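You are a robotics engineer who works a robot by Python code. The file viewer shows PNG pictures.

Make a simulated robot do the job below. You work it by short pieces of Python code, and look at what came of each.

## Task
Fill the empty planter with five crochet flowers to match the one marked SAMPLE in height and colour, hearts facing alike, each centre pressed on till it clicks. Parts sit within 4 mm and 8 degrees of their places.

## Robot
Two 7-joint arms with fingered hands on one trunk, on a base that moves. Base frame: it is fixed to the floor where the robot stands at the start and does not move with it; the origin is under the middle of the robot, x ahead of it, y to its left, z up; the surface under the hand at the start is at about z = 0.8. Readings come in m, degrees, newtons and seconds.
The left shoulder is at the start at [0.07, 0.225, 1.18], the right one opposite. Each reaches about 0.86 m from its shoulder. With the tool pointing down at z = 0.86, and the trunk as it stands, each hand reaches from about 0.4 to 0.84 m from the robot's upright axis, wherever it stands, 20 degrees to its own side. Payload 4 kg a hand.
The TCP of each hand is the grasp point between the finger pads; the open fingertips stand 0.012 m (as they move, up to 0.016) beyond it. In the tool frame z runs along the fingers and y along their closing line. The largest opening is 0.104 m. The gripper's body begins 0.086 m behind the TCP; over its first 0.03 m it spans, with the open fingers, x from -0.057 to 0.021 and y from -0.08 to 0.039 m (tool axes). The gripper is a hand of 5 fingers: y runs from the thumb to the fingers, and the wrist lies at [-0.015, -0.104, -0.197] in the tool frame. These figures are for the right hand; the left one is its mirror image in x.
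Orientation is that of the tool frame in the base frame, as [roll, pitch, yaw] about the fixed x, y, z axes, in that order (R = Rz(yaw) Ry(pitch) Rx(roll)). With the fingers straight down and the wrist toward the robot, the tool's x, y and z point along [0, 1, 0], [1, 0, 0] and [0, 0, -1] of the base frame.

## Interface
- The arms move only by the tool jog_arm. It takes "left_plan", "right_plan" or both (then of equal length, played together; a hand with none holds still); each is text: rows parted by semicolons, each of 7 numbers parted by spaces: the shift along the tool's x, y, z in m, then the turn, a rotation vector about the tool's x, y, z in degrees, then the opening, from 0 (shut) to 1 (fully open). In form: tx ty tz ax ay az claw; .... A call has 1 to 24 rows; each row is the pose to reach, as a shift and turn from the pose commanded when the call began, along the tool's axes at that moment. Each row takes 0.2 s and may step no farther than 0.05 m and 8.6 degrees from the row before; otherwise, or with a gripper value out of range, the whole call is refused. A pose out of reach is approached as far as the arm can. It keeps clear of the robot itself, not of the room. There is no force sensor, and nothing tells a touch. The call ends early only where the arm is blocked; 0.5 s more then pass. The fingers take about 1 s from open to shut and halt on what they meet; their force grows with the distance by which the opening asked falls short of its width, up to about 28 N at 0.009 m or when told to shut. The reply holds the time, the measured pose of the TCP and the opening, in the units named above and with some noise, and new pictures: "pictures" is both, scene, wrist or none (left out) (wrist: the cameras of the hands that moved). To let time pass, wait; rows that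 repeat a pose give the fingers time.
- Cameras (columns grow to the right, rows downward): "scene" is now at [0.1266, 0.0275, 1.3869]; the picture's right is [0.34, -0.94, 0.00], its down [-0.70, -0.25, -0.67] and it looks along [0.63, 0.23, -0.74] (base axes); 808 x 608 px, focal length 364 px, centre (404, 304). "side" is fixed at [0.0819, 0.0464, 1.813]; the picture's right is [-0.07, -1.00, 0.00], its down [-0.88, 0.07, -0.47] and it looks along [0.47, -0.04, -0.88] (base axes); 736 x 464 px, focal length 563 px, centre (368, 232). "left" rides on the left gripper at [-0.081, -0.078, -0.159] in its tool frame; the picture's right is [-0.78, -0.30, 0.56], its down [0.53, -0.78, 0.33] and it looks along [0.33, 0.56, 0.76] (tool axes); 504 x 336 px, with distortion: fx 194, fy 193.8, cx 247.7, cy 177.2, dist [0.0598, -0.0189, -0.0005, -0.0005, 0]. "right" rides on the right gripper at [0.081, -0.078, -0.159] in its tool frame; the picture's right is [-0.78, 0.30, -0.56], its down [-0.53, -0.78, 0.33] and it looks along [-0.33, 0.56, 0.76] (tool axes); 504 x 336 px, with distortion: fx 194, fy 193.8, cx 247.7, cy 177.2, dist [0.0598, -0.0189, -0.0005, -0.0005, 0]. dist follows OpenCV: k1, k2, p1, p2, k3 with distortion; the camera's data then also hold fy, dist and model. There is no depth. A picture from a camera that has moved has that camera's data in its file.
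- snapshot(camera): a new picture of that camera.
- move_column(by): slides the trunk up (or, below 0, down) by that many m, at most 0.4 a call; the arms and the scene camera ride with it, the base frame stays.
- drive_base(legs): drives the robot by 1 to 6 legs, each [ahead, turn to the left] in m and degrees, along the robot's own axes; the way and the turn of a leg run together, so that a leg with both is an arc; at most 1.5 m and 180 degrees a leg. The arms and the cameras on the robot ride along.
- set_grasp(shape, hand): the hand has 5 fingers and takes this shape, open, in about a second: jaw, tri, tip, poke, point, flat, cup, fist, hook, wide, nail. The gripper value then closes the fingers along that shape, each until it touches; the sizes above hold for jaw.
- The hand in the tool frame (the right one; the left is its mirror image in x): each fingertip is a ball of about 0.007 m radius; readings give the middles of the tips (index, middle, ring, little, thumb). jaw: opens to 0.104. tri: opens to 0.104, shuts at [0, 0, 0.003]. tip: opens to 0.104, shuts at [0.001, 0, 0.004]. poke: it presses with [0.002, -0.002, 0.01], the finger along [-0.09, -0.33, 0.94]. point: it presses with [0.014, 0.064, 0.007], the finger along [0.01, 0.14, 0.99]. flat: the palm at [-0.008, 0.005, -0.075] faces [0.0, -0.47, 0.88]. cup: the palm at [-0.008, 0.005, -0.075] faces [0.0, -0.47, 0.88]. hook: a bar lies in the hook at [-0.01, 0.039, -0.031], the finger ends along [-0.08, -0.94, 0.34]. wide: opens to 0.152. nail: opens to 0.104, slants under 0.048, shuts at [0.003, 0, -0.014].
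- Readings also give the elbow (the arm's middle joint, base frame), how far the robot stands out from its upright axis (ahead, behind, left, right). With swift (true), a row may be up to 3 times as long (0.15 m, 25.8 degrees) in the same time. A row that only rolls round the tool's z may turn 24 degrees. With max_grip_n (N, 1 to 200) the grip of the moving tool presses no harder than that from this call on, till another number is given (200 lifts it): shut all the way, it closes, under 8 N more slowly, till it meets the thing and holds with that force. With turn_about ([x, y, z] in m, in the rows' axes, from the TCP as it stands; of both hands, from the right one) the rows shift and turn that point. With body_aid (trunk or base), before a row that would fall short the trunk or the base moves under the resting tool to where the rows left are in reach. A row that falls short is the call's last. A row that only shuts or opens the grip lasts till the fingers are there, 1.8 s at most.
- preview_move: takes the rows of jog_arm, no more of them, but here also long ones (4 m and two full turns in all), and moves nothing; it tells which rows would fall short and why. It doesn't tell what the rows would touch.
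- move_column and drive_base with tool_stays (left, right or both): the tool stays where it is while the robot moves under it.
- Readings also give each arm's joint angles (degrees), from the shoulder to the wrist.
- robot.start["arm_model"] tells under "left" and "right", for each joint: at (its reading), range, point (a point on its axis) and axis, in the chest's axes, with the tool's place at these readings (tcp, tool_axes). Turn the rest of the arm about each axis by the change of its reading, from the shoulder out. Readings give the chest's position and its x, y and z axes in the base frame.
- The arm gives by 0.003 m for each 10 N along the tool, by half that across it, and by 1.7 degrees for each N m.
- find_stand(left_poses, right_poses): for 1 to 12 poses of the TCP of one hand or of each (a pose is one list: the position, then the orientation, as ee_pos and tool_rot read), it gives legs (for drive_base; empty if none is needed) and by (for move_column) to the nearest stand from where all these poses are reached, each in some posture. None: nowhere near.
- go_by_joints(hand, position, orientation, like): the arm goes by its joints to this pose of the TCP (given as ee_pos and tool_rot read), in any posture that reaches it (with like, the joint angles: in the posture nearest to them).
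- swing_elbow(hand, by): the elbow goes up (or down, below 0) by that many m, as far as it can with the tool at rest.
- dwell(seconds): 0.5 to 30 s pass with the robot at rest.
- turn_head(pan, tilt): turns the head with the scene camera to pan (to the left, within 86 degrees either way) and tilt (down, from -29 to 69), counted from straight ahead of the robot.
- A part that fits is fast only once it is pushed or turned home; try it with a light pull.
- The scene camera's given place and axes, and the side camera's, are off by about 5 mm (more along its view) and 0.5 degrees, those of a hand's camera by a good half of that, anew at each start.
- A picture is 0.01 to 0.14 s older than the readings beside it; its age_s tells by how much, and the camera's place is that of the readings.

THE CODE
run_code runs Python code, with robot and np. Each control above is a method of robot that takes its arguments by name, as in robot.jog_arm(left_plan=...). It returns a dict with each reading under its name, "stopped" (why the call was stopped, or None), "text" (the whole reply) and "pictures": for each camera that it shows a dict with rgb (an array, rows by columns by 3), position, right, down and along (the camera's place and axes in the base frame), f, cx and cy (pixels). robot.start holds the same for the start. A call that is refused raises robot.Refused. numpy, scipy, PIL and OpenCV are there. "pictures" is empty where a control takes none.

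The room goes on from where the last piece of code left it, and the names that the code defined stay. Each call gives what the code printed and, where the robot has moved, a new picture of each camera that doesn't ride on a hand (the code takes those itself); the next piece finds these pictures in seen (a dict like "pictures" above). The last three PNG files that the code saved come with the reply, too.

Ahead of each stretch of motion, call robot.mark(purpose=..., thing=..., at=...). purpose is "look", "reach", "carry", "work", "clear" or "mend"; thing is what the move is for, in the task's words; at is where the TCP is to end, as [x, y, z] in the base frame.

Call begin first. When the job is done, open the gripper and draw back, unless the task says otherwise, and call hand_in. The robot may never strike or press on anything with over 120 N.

Request:
begin()

```text
The code runs in /workdir/runs/start0.
time: 0.0
left_ee_pos: [0.4797, 0.3309, 1.1132]
left_tool_rot: [-179.9, 0.0, 90.0]
left_finger_gap: 0.104
left_shape: jaw
left_fingertips: [[-0.0055, 0.0583, 0.0034], [0.0113, 0.059, 0.0043], [0.0285, 0.06, 0.0011], [0.0435, 0.0571, -0.0193], [0.0003, -0.059, 0.0022]]
left_joint angles: [51.6, 54.1, -11.2, 120.2, 61.6, -111.7, 33.0]
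left_elbow: [0.2371, 0.4927, 1.0739]
right_ee_pos: [0.4942, -0.1286, 1.1456]
right_tool_rot: [-180.0, 0.0, 90.0]
right_finger_gap: 0.1032
right_shape: jaw
right_fingertips: [[0.0062, 0.0579, 0.0035], [-0.0113, 0.0592, 0.0043], [-0.028, 0.0586, -0.0005], [-0.0432, 0.057, -0.0182], [0.0001, -0.0581, 0.0023]]
right_joint angles: [91.3, 37.5, -59.3, 117.4, -112.2, 108.1, -111.3]
right_elbow: [0.34, -0.4137, 1.1991]
trunk travel left (down, up): [-0.675, 0.265]
robot x, y, heading: [0.0017, -0.0019, 0.0]
stands out: [0.569, 0.27, 0.571, 0.488]
chest position: [0.0006, 0.0003, 1.1791]
chest axes: [[1.0, 0.0, -0.0002], [0.0, 1.0, -0.0001], [0.0002, 0.0001, 1.0]]
head pan, tilt: [19.8, 48.1]
at 0 s; pictures: scene, side
```

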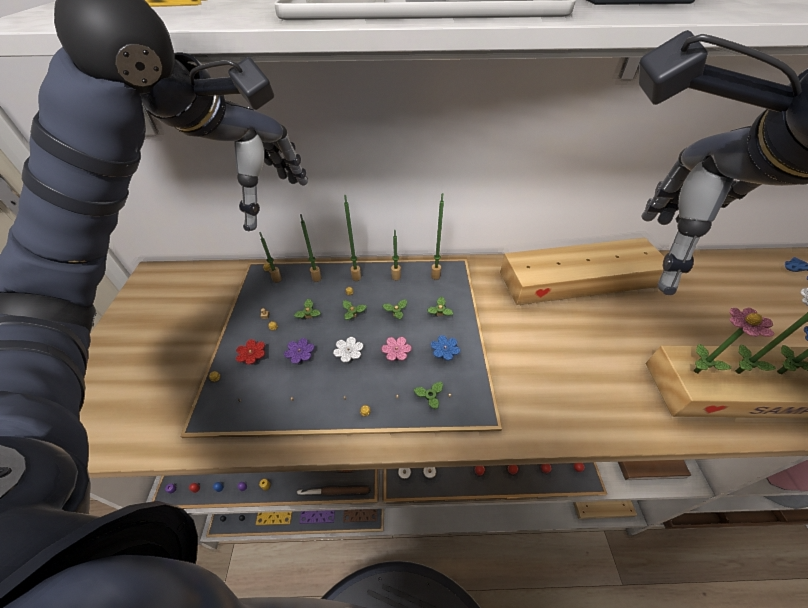

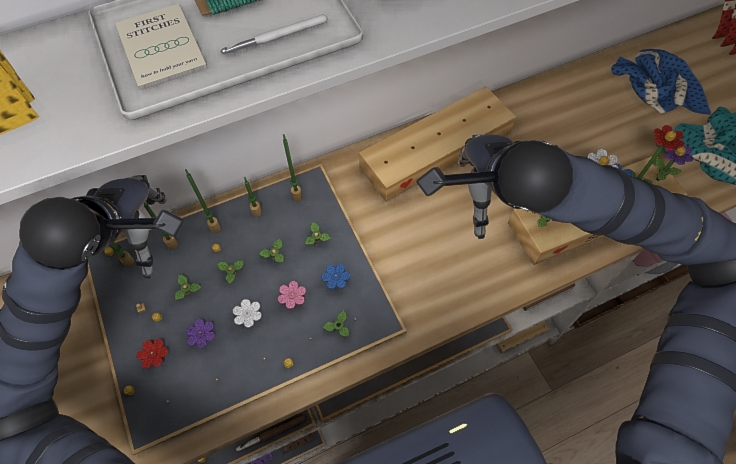

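```python
import numpy as np, cv2, json
from PIL import Image
print(robot.start.keys())
for k,v in robot.start.items():
    if k not in('pictures','text'): print(k, v)
for c,p in robot.start['pictures'].items():
    print(c,{k:v for k,v in p.items() if k!='rgb'})
def save(img,name,scale=1,box=None):
    a=img
    if box: a=a[box[1]:box[3],box[0]:box[2]]
    a=cv2.resize(a,None,fx=scale,fy=scale,interpolation=cv2.INTER_CUBIC)
    Image.fromarray(a).save(name)
r=robot.snapshot(camera='right'); print(r.keys()); print({k:v for k,v in r['pictures']['right'].items() if k!='rgb'})
R0=r['pictures']['right']
l=robot.snapshot(camera='left'); L0=l['pictures']['left']
save(R0['rgb'],'r.png',2.5); save(L0['rgb'],'l.png',2.5)
save(robot.start['pictures']['scene']['rgb'],'s.png',4,(170,170,520,450))
```

```text
dict_keys(['stopped', 'text', 'time', 'left_ee_pos', 'left_tool_rot', 'left_finger_gap', 'left_shape', 'left_fingertips', 'left_joint angles', 'left_elbow', 'right_ee_pos', 'right_tool_rot', 'right_finger_gap', 'right_shape', 'right_fingertips', 'right_joint angles', 'right_elbow', 'trunk travel left (down, up)', 'robot x, y, heading', 'stands out', 'chest position', 'chest axes', 'head pan, tilt', 'pictures', 'arm_model'])
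stopped None
time 0.0
left_ee_pos [0.4797, 0.3309, 1.1132]
left_tool_rot [-179.9, 0.0, 90.0]
left_finger_gap 0.104
left_shape jaw
left_fingertips [[-0.0055, 0.0583, 0.0034], [0.0113, 0.059, 0.0043], [0.0285, 0.06, 0.0011], [0.0435, 0.0571, -0.0193], [0.0003, -0.059, 0.0022]]
left_joint angles [51.6, 54.1, -11.2, 120.2, 61.6, -111.7, 33.0]
left_elbow [0.2371, 0.4927, 1.0739]
right_ee_pos [0.4942, -0.1286, 1.1456]
right_tool_rot [-180.0, 0.0, 90.0]
right_finger_gap 0.1032
right_shape jaw
right_fingertips [[0.0062, 0.0579, 0.0035], [-0.0113, 0.0592, 0.0043], [-0.028, 0.0586, -0.0005], [-0.0432, 0.057, -0.0182], [0.0001, -0.0581, 0.0023]]
right_joint angles [91.3, 37.5, -59.3, 117.4, -112.2, 108.1, -111.3]
right_elbow [0.34, -0.4137, 1.1991]
trunk travel left (down, up) [-0.675, 0.265]
robot x, y, heading [0.0017, -0.0019, 0.0]
stands out [0.569, 0.27, 0.571, 0.488]
chest position [0.0006, 0.0003, 1.1791]
chest axes [[1.0, 0.0, -0.0002], [0.0, 1.0, -0.0001], [0.0002, 0.0001, 1.0]]
head pan, tilt [19.8, 48.1]
arm_model {'left': {'at': [51.62, 54.08, -11.16, 120.19, 61.61, -111.66, 32.98], 'range': [[-66.0, 170.0], [-23.0, 147.0], [-147.0, 147.0], [2.0, 144.0], [-164.0, 164.0], [-115.0, 115.0], [-172.0, 172.0]], 'point': [[0.0698, 0.1549, 0.0001], [0.0698, 0.2249, 0.0001], [0.1153, 0.3051, -0.0359], [0.2362, 0.4899, -0.1066], [0.2913, 0.4526, -0.0304], [0.3759, 0.3461, 0.1307], [0.409, 0.3461, 0.0867]], 'axis': [[0.0, -1.0, -0.0001], [0.6207, -0.0001, 0.784], [-0.4599, -0.8099, 0.364], [0.5029, -0.5755, -0.645], [-0.4013, 0.5054, -0.7639], [-0.4344, -0.8392, -0.327], [-0.6013, -0.0001, 0.799]], 'slides': [False, False, False, False, False, False, False], 'tcp': [0.4803, 0.3311, -0.0666], 'tool_axes': [[-0.0007, 1.0, -0.0004], [1.0, 0.0007, -0.0006], [-0.0006, -0.0004, -1.0]]},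 'right': {'at': [91.34, 37.54, -59.31, 117.45, -112.24, 108.06, -111.28], 'range': [[-66.0, 170.0], [-23.0, 147.0], [-147.0, 147.0], [2.0, 144.0], [-164.0, 164.0], [-115.0, 115.0], [-172.0, 172.0]], 'point': [[0.0698, -0.1551, 0.0001], [0.0698, -0.2251, 0.0001], [0.1483, -0.2854, 0.0019], [0.3416, -0.4125, 0.0167], [0.3692, -0.3292, 0.067], [0.3879, -0.1424, 0.163], [0.421, -0.1424, 0.119]], 'axis': [[0.0, -1.0, -0.0001], [0.0237, 0.0001, -0.9997], [0.7927, -0.6094, 0.0187], [-0.3313, -0.4048, 0.8523], [0.0888, 0.8859, 0.4553], [-0.7441, 0.3628, -0.5609], [0.6019, 0.0, -0.7985]], 'slides': [False, False, False, False, False, False, False], 'tcp': [0.4924, -0.1274, -0.0343], 'tool_axes': [[0.0, 1.0, 0.0], [1.0, 0.0, 0.0002], [0.0002, 0.0, -1.0]]}}
scene {'position': array([0.1266, 0.0275, 1.3869]), 'right': array([ 0.3383, -0.9411,  0.    ]), 'down': array([-0.7006, -0.2518, -0.6676]), 'along': array([ 0.6283,  0.2258, -0.7445]), 'f': 363.9, 'cx': 404.0, 'cy': 304.0, 'age_s': 0.043}
right {'position': array([ 0.4142, -0.0454,  1.3041]), 'right': array([ 0.2966, -0.7756,  0.5572]), 'down': array([-0.777 , -0.5352, -0.3314]), 'along': array([ 0.5552, -0.3346, -0.7614]), 'f': 194.0, 'cx': 247.7, 'cy': 177.2, 'fy': 193.8, 'dist': array([ 0.0598, -0.0189, -0.0005, -0.0005,  0.    ]), 'model': 'radial', 'age_s': 0.033}
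left {'position': array([0.4039, 0.2516, 1.2718]), 'right': array([-0.2962, -0.777 , -0.5555]), 'down': array([-0.7778,  0.5337, -0.332 ]), 'along': array([ 0.5544,  0.3336, -0.7625]), 'f': 194.0, 'cx': 247.7, 'cy': 177.2, 'fy': 193.8, 'dist': array([ 0.0598, -0.0189, -0.0005, -0.0005,  0.    ]), 'model': 'radial', 'age_s': 0.032}
side {'position': array([0.0819, 0.0464, 1.813 ]), 'right': array([-0.0739, -0.9973,  0.    ]), 'down': array([-0.8778,  0.065 , -0.4746]), 'along': array([ 0.4733, -0.0351, -0.8802]), 'f': 562.7, 'cx': 368.0, 'cy': 232.0, 'age_s': 0.071}
dict_keys(['stopped', 'text', 'taken', 'pictures'])
{'position': array([ 0.4142, -0.0454,  1.3041]), 'right': array([ 0.2966, -0.7756,  0.5572]), 'down': array([-0.777 , -0.5352, -0.3314]), 'along': array([ 0.5552, -0.3346, -0.7614]), 'f': 194.0, 'cx': 247.7, 'cy': 177.2, 'fy': 193.8, 'dist': array([ 0.0598, -0.0189, -0.0005, -0.0005,  0.    ]), 'model': 'radial', 'age_s': 0.033}
at 0 s; pictures: r.png, l.png, s.png
```

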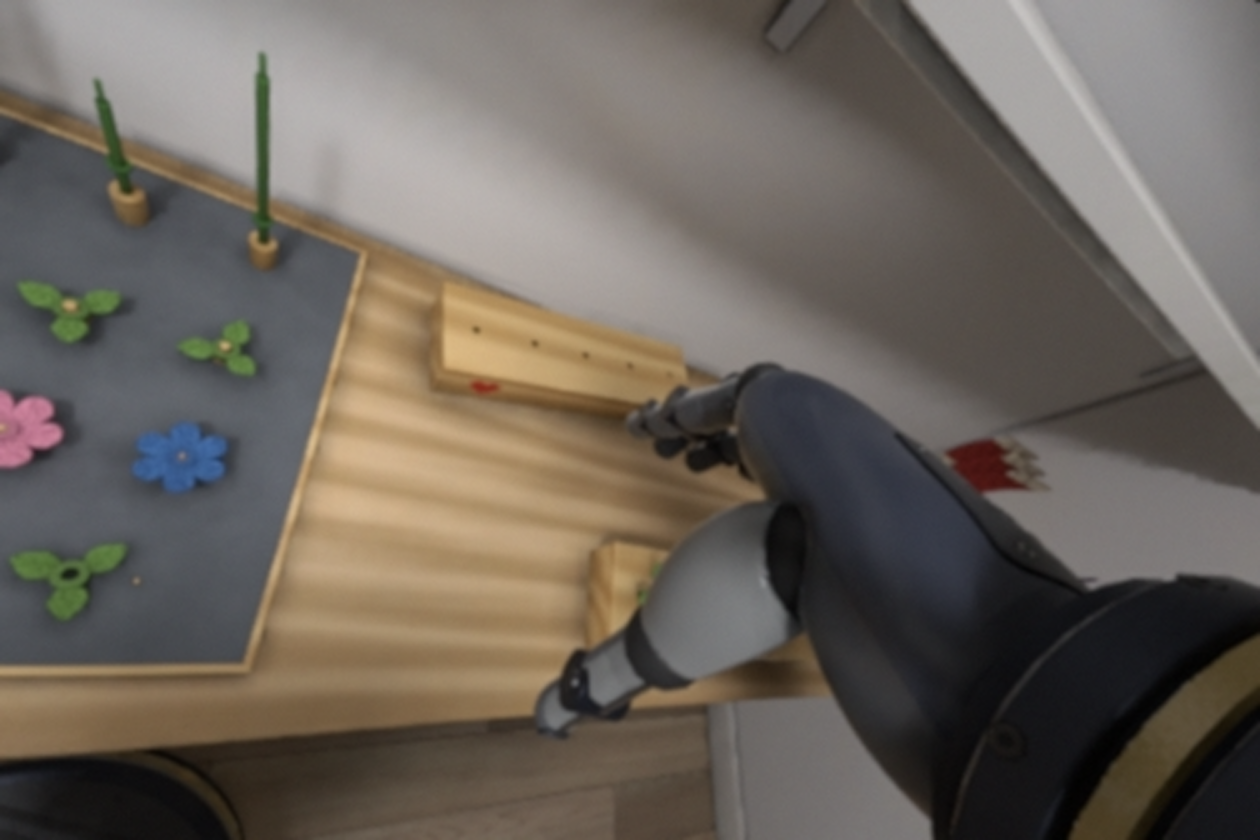

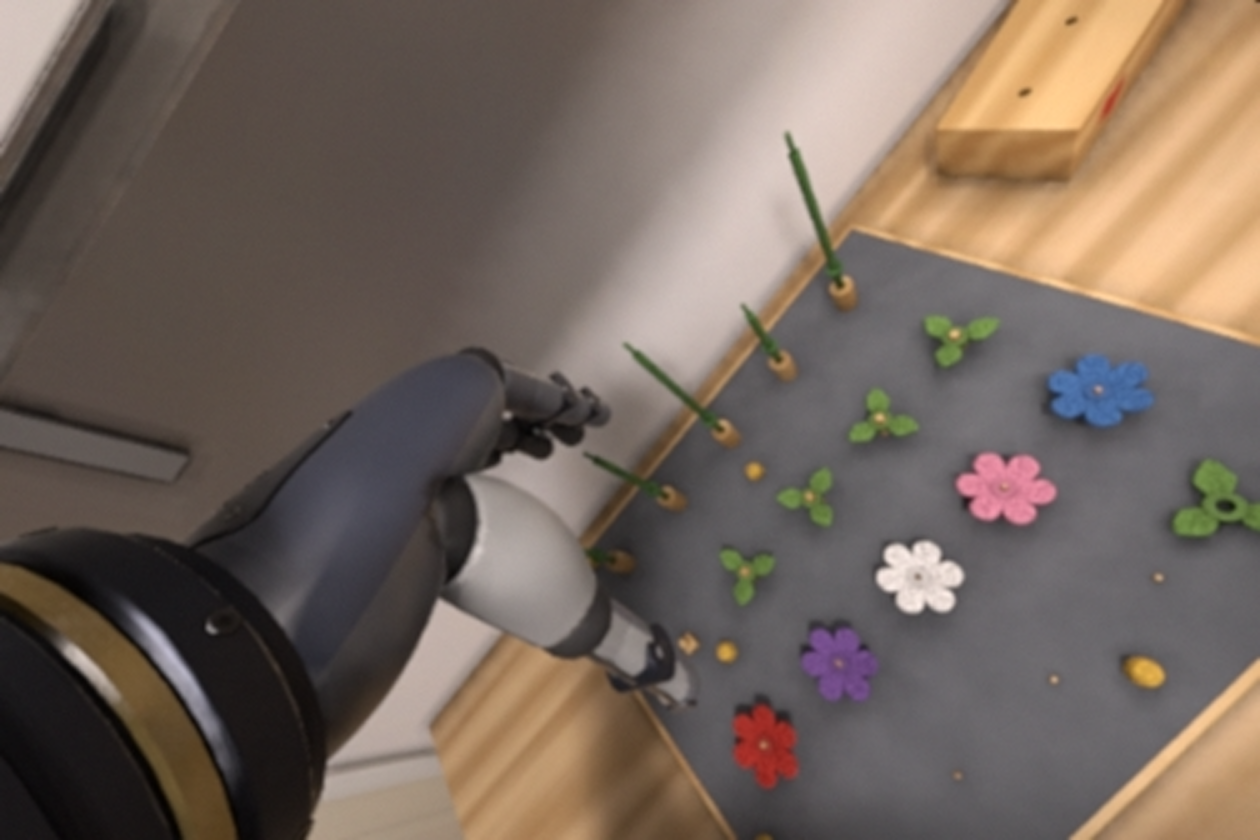

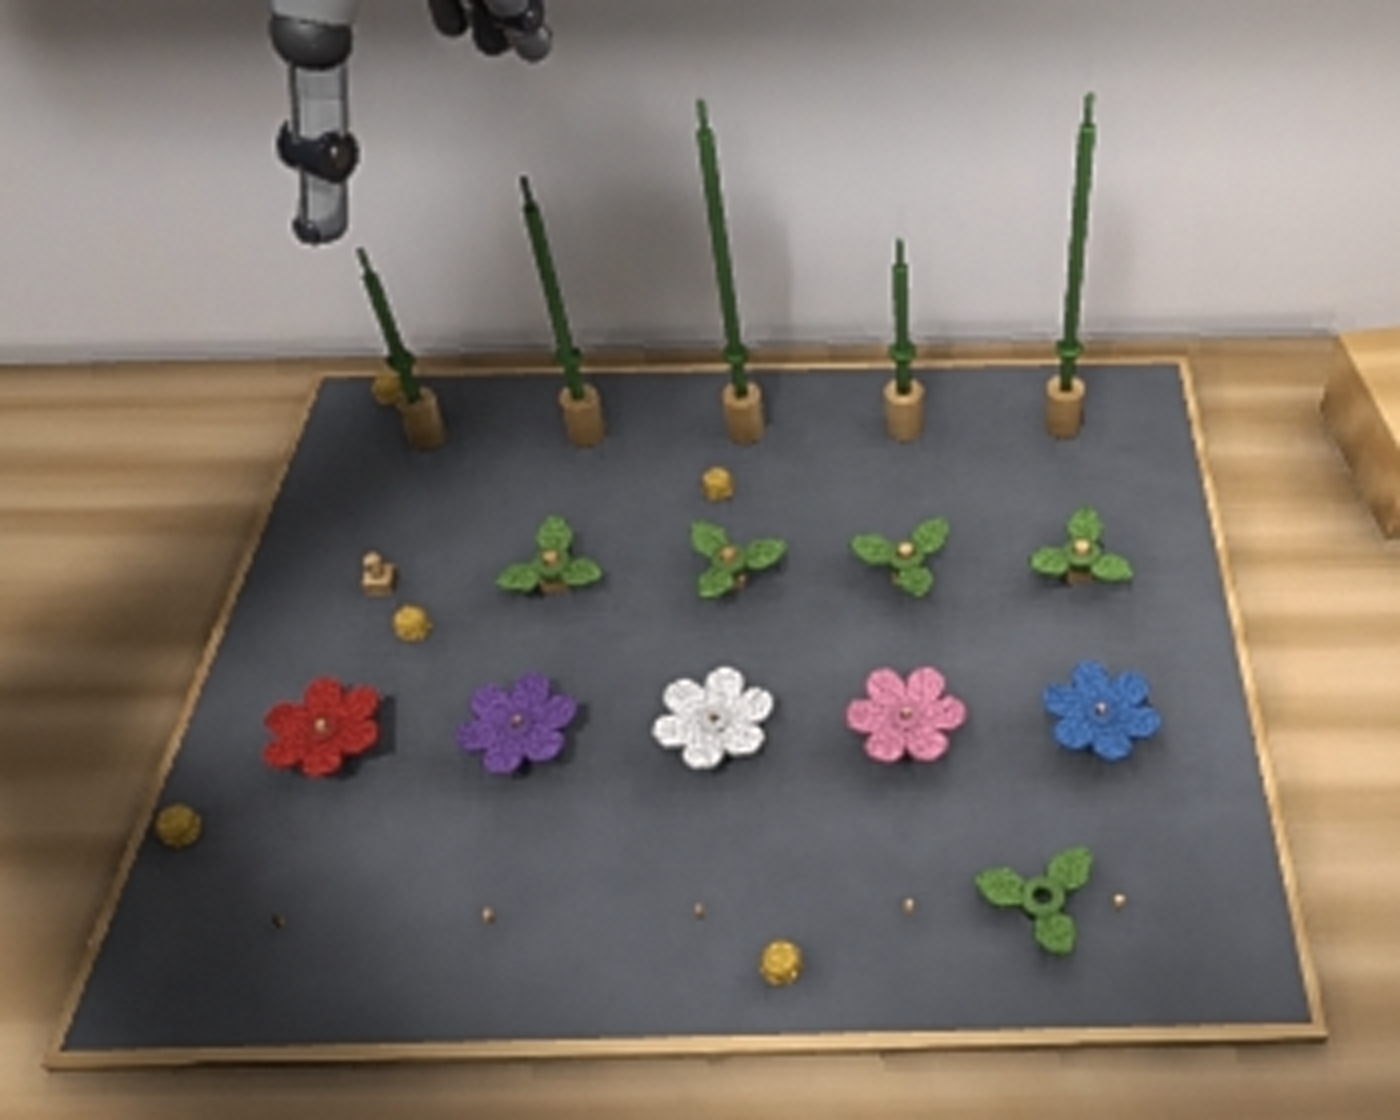

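```python
S0=robot.start['pictures']['scene']; D0=robot.start['pictures']['side']
save(D0['rgb'],'d.png',4,(340,60,736,290))
robot.mark(purpose='look',thing='planter marked SAMPLE',at=[0.494,-0.129,1.146])
r=robot.turn_head(pan=-22,tilt=50)
S1=r['pictures']['scene']; print({k:v for k,v in S1.items() if k!='rgb'})
save(S1['rgb'],'s.png',3,(250,150,700,480))
```

```text
{'position': array([ 0.1238, -0.0297,  1.3844]), 'right': array([-3.752e-01, -9.270e-01,  1.000e-04]), 'down': array([-0.7097,  0.2872, -0.6433]), 'along': array([ 0.5963, -0.2415, -0.7656]), 'f': 363.9, 'cx': 404.0, 'cy': 304.0, 'age_s': 0.039}
at 1 s; pictures: scene, side, d.png, s.png
```

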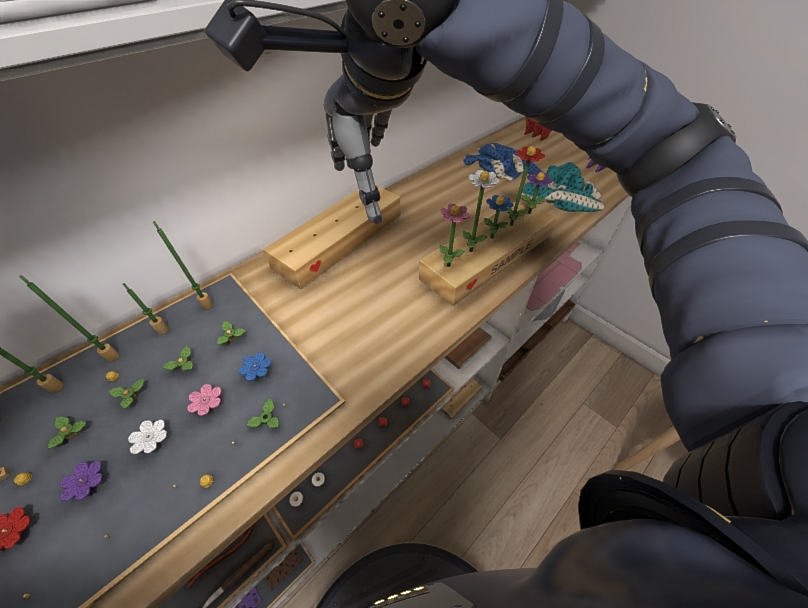

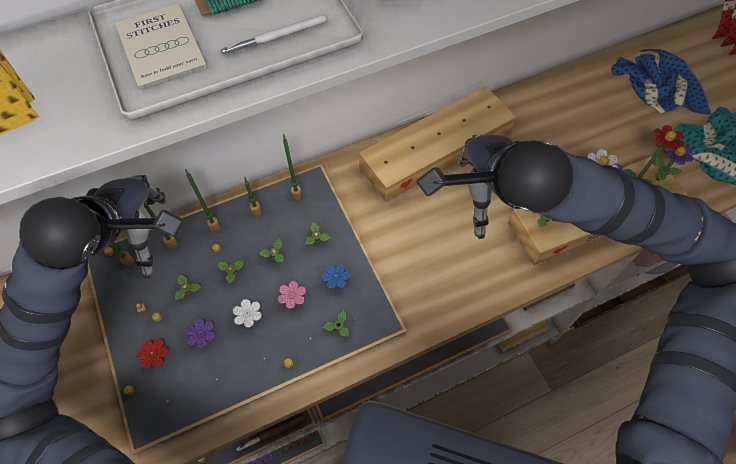

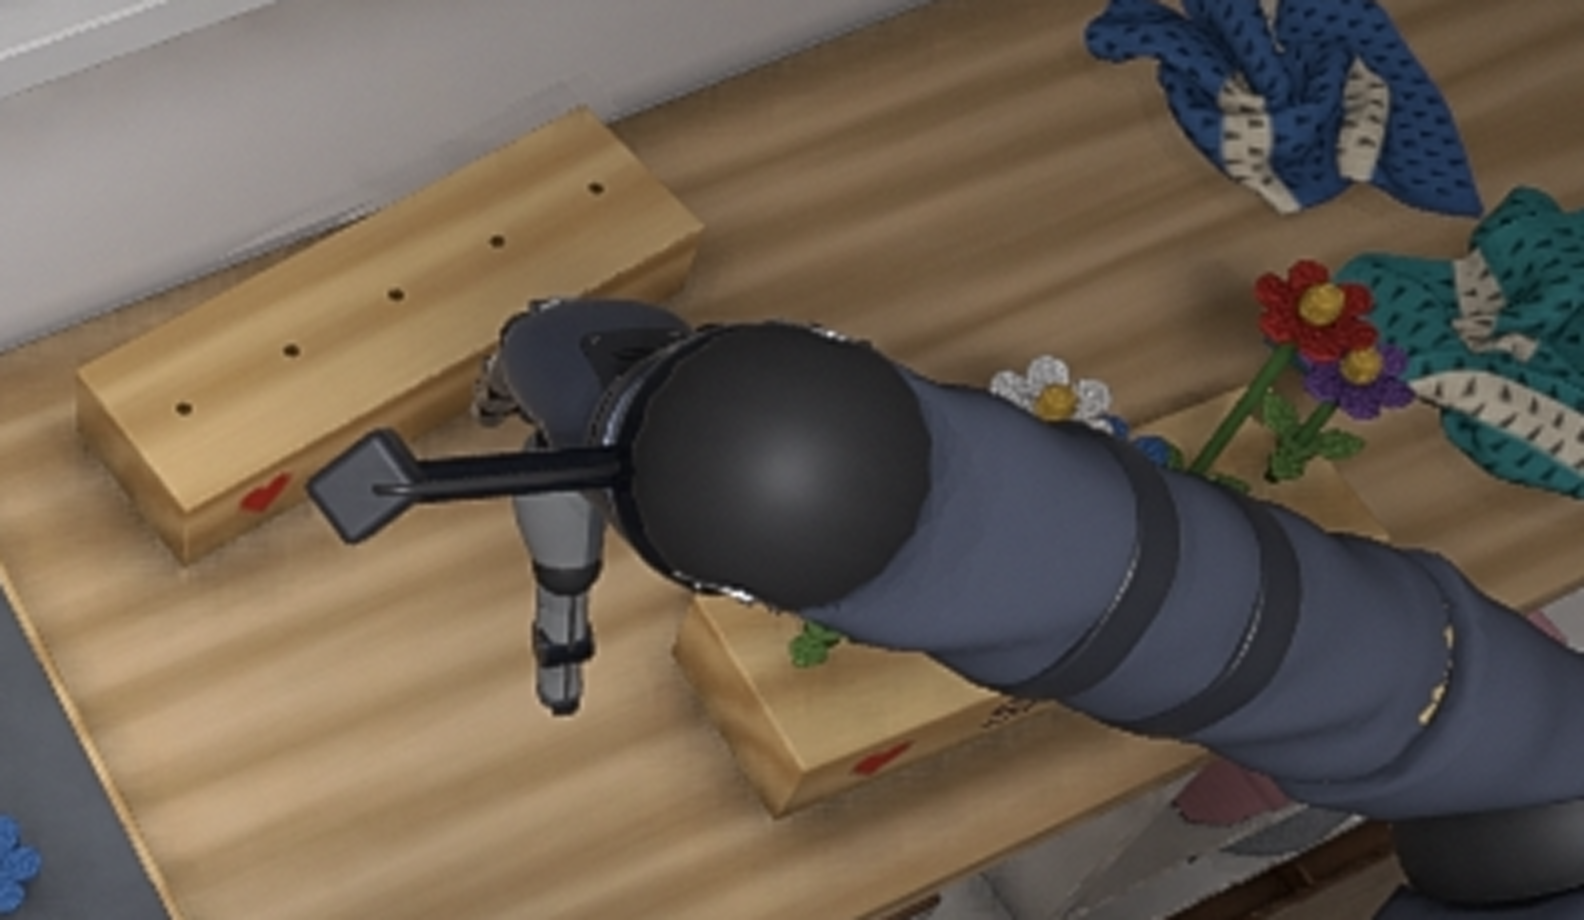

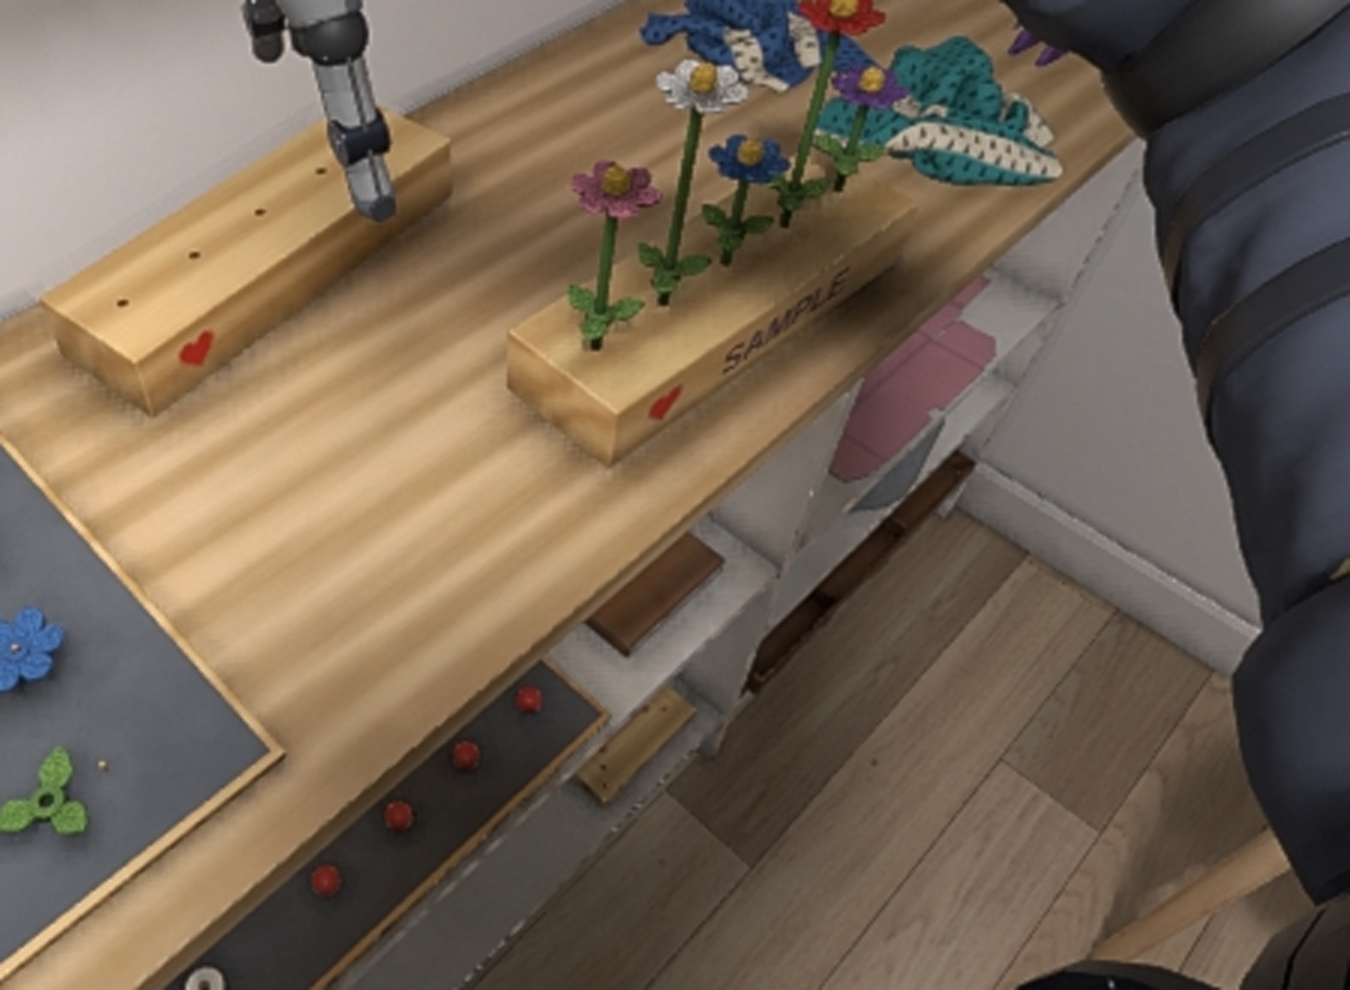

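```python
def avgsnap(cam,n=6):
    ps=[robot.snapshot(camera=cam)['pictures'][cam] for i in range(n)]
    p=dict(ps[-1]); p['rgb']=np.mean([q['rgb'].astype(float) for q in ps],0).round().astype(np.uint8)
    for k in('position','right','down','along'): p[k]=np.mean([q[k] for q in ps],0)
    return p
S1=avgsnap('scene'); D1=avgsnap('side'); R0=avgsnap('right'); L0=avgsnap('left')
def savez(p,name,box,scale,grid=10):
    img=p['rgb'] if isinstance(p,dict) else p
    a=img[box[1]:box[3],box[0]:box[2]]
    a=cv2.resize(a,None,fx=scale,fy=scale,interpolation=cv2.INTER_CUBIC).copy()
    if grid:
        for x in range((box[0]+grid-1)//grid*grid,box[2],grid):
            X=int((x-box[0]+.5)*scale); cv2.line(a,(X,0),(X,8),(255,255,0),1); 
            if x%(2*grid)==0: cv2.putText(a,str(x),(X-12,22),0,.4,(255,255,0),1)
        for y in range((box[1]+grid-1)//grid*grid,box[3],grid):
            Y=int((y-box[1]+.5)*scale); cv2.line(a,(0,Y),(8,Y),(255,255,0),1)
            if y%(2*grid)==0: cv2.putText(a,str(y),(10,Y+4),0,.4,(255,255,0),1)
    Image.fromarray(a).save(name)
savez(S1,'a.png',(410,135,570,310),7)
savez(S1,'b.png',(0,200,420,460),3.5)
savez(D1,'c.png',(80,120,420,460),4)
```

```text
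at 1 s; pictures: a.png, b.png, c.png
```

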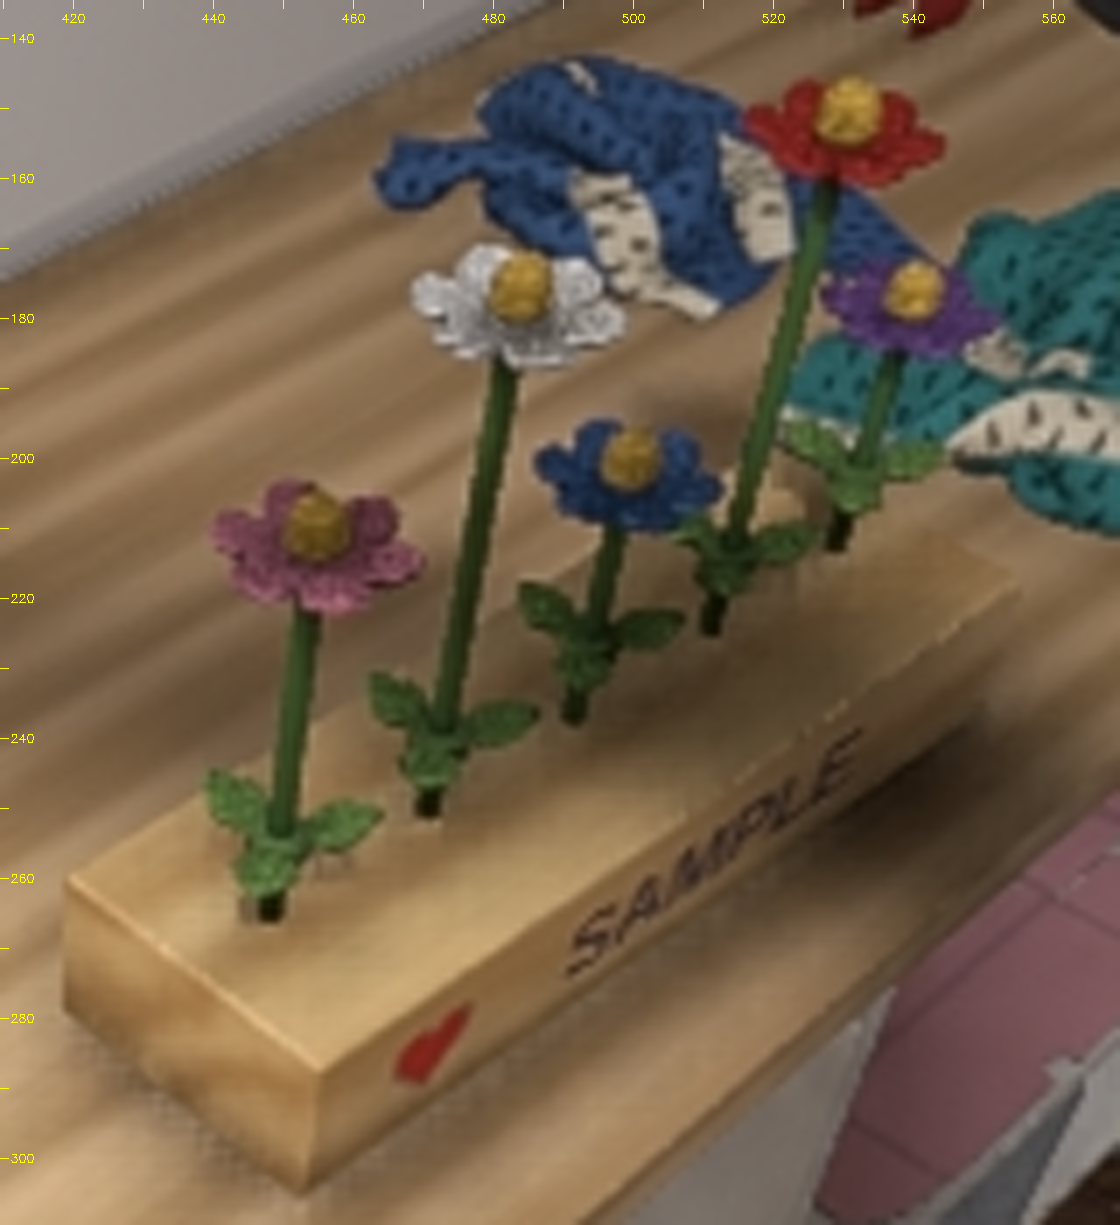

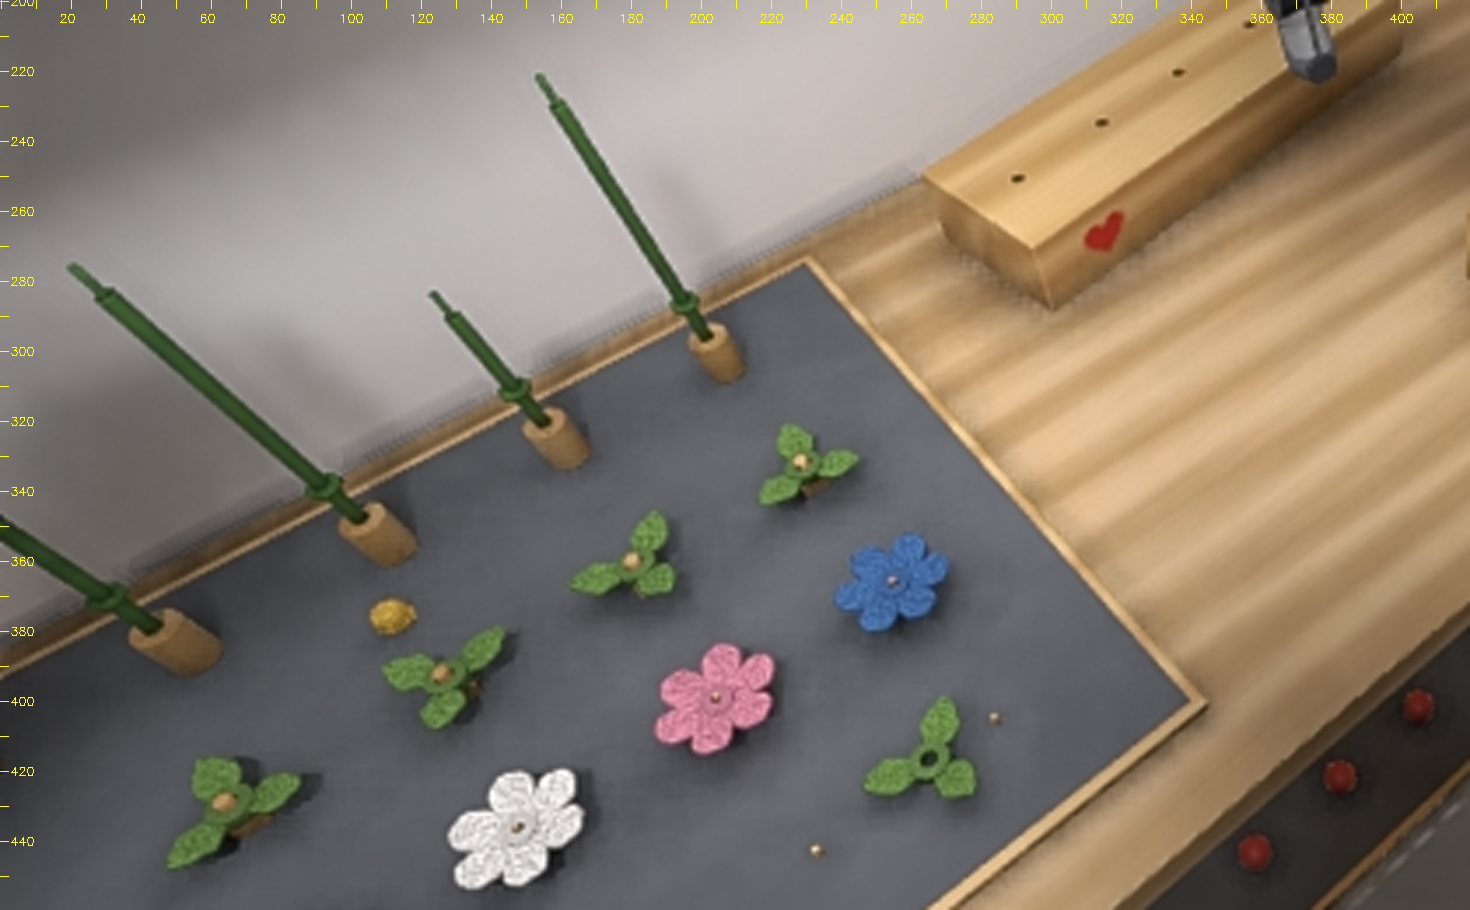

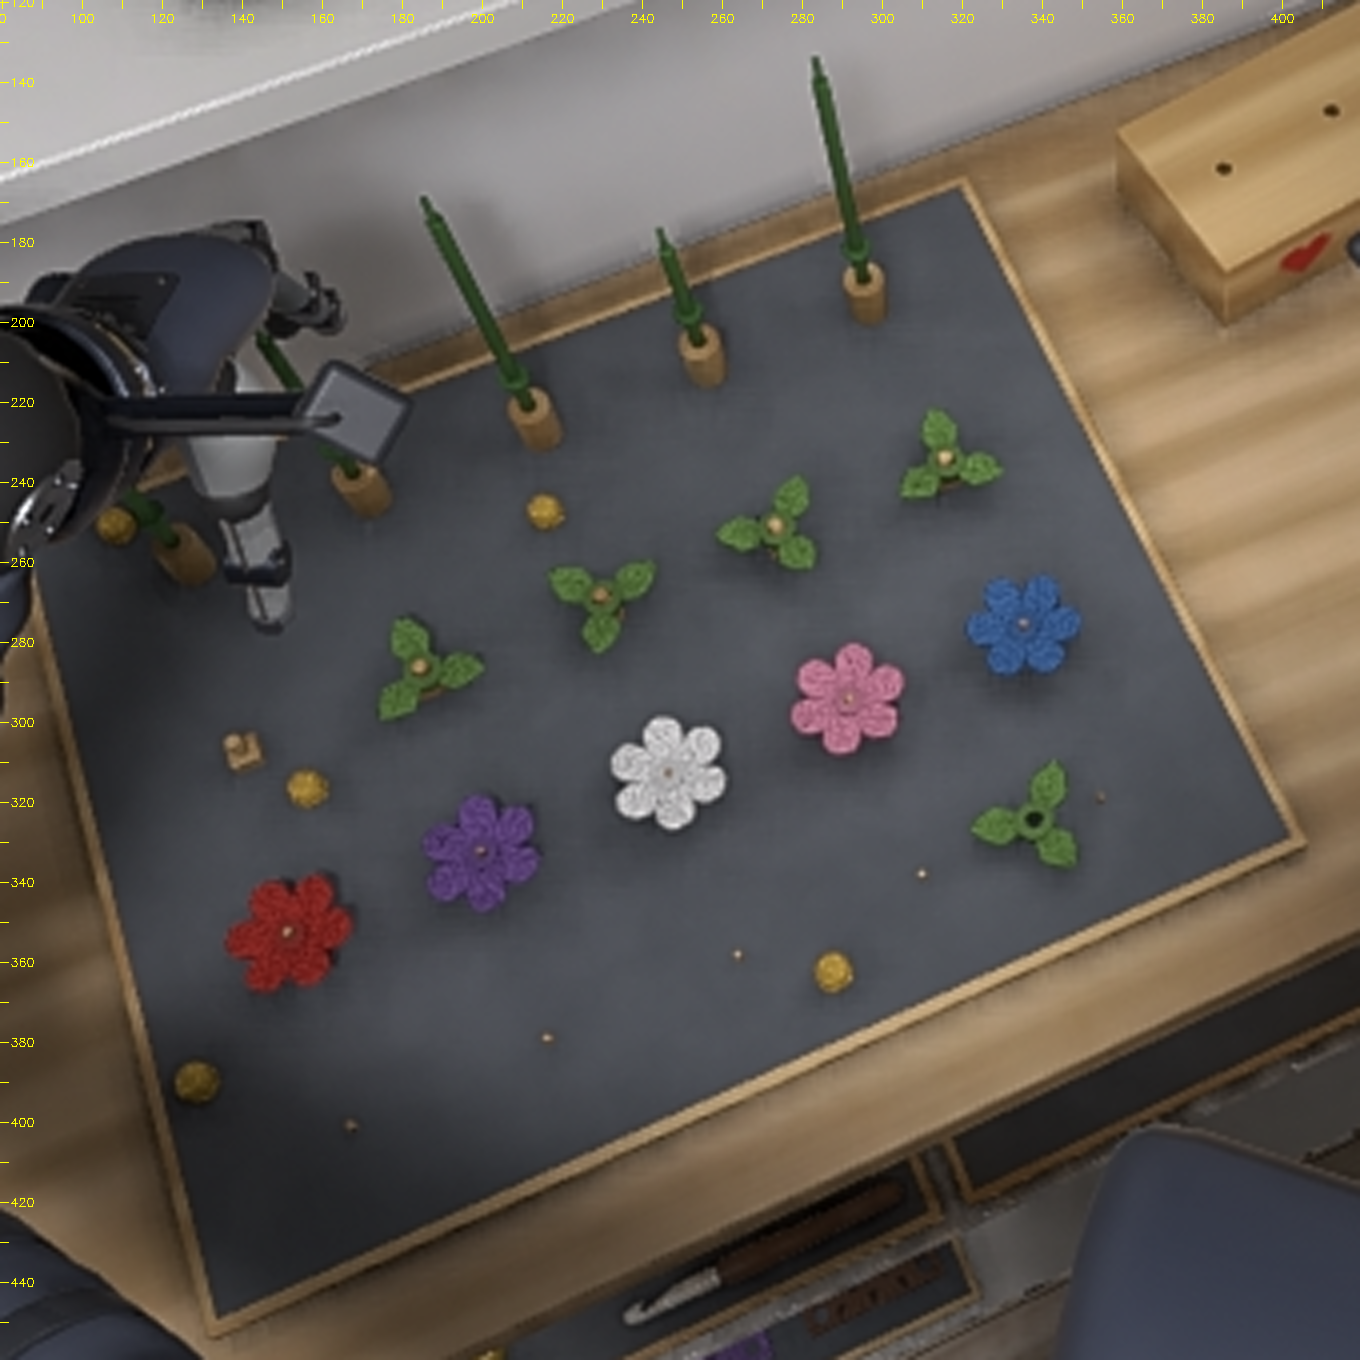

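```python
def Rcam(p): 
    M=np.array([p['right'],p['down'],p['along']],float)
    u,s,vt=np.linalg.svd(M); return u@vt
def proj(p,X):
    X=np.atleast_2d(X); c=(X-p['position'])@Rcam(p).T
    x=c[:,0]/c[:,2]; y=c[:,1]/c[:,2]
    if 'dist' in p:
        k1,k2,p1,p2,k3=p['dist']; r2=x*x+y*y; d=1+k1*r2+k2*r2*r2+k3*r2**3
        x,y=x*d+2*p1*x*y+p2*(r2+2*x*x), y*d+p1*(r2+2*y*y)+2*p2*x*y
    return np.stack([p['f']*x+p['cx']-.5,p.get('fy',p['f'])*y+p['cy']-.5],1).squeeze()
def ray(p,uv):
    x=(uv[0]+.5-p['cx'])/p['f']; y=(uv[1]+.5-p['cy'])/p.get('fy',p['f'])
    if 'dist' in p:
        k1,k2,p1,p2,k3=p['dist']; x0,y0=x,y
        for i in range(20):
            r2=x*x+y*y; d=1+k1*r2+k2*r2*r2+k3*r2**3
            x,y=(x0-2*p1*x*y-p2*(r2+2*x*x))/d,(y0-p1*(r2+2*y*y)-2*p2*x*y)/d
    v=Rcam(p).T@np.array([x,y,1.]); return v/np.linalg.norm(v)
def onz(p,uv,z):
    v=ray(p,uv); return p['position']+v*(z-p['position'][2])/v[2]
def tri(obs):
    A=np.zeros((3,3)); b=np.zeros(3)
    for p,uv in obs:
        v=ray(p,uv); M=np.eye(3)-np.outer(v,v); A+=M; b+=M@p['position']
    X=np.linalg.solve(A,b); return X,[np.round(proj(p,X)-uv,1).tolist() for p,uv in obs]
np.set_printoptions(precision=4,suppress=True,linewidth=160)
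savez(S0,'a.png',(170,180,520,450),4.5)
savez(L0,'b.png',(220,0,504,336),4.5)
savez(R0,'c.png',(0,10,290,290),5)
```

```text
at 1 s; pictures: a.png, b.png, c.png
```

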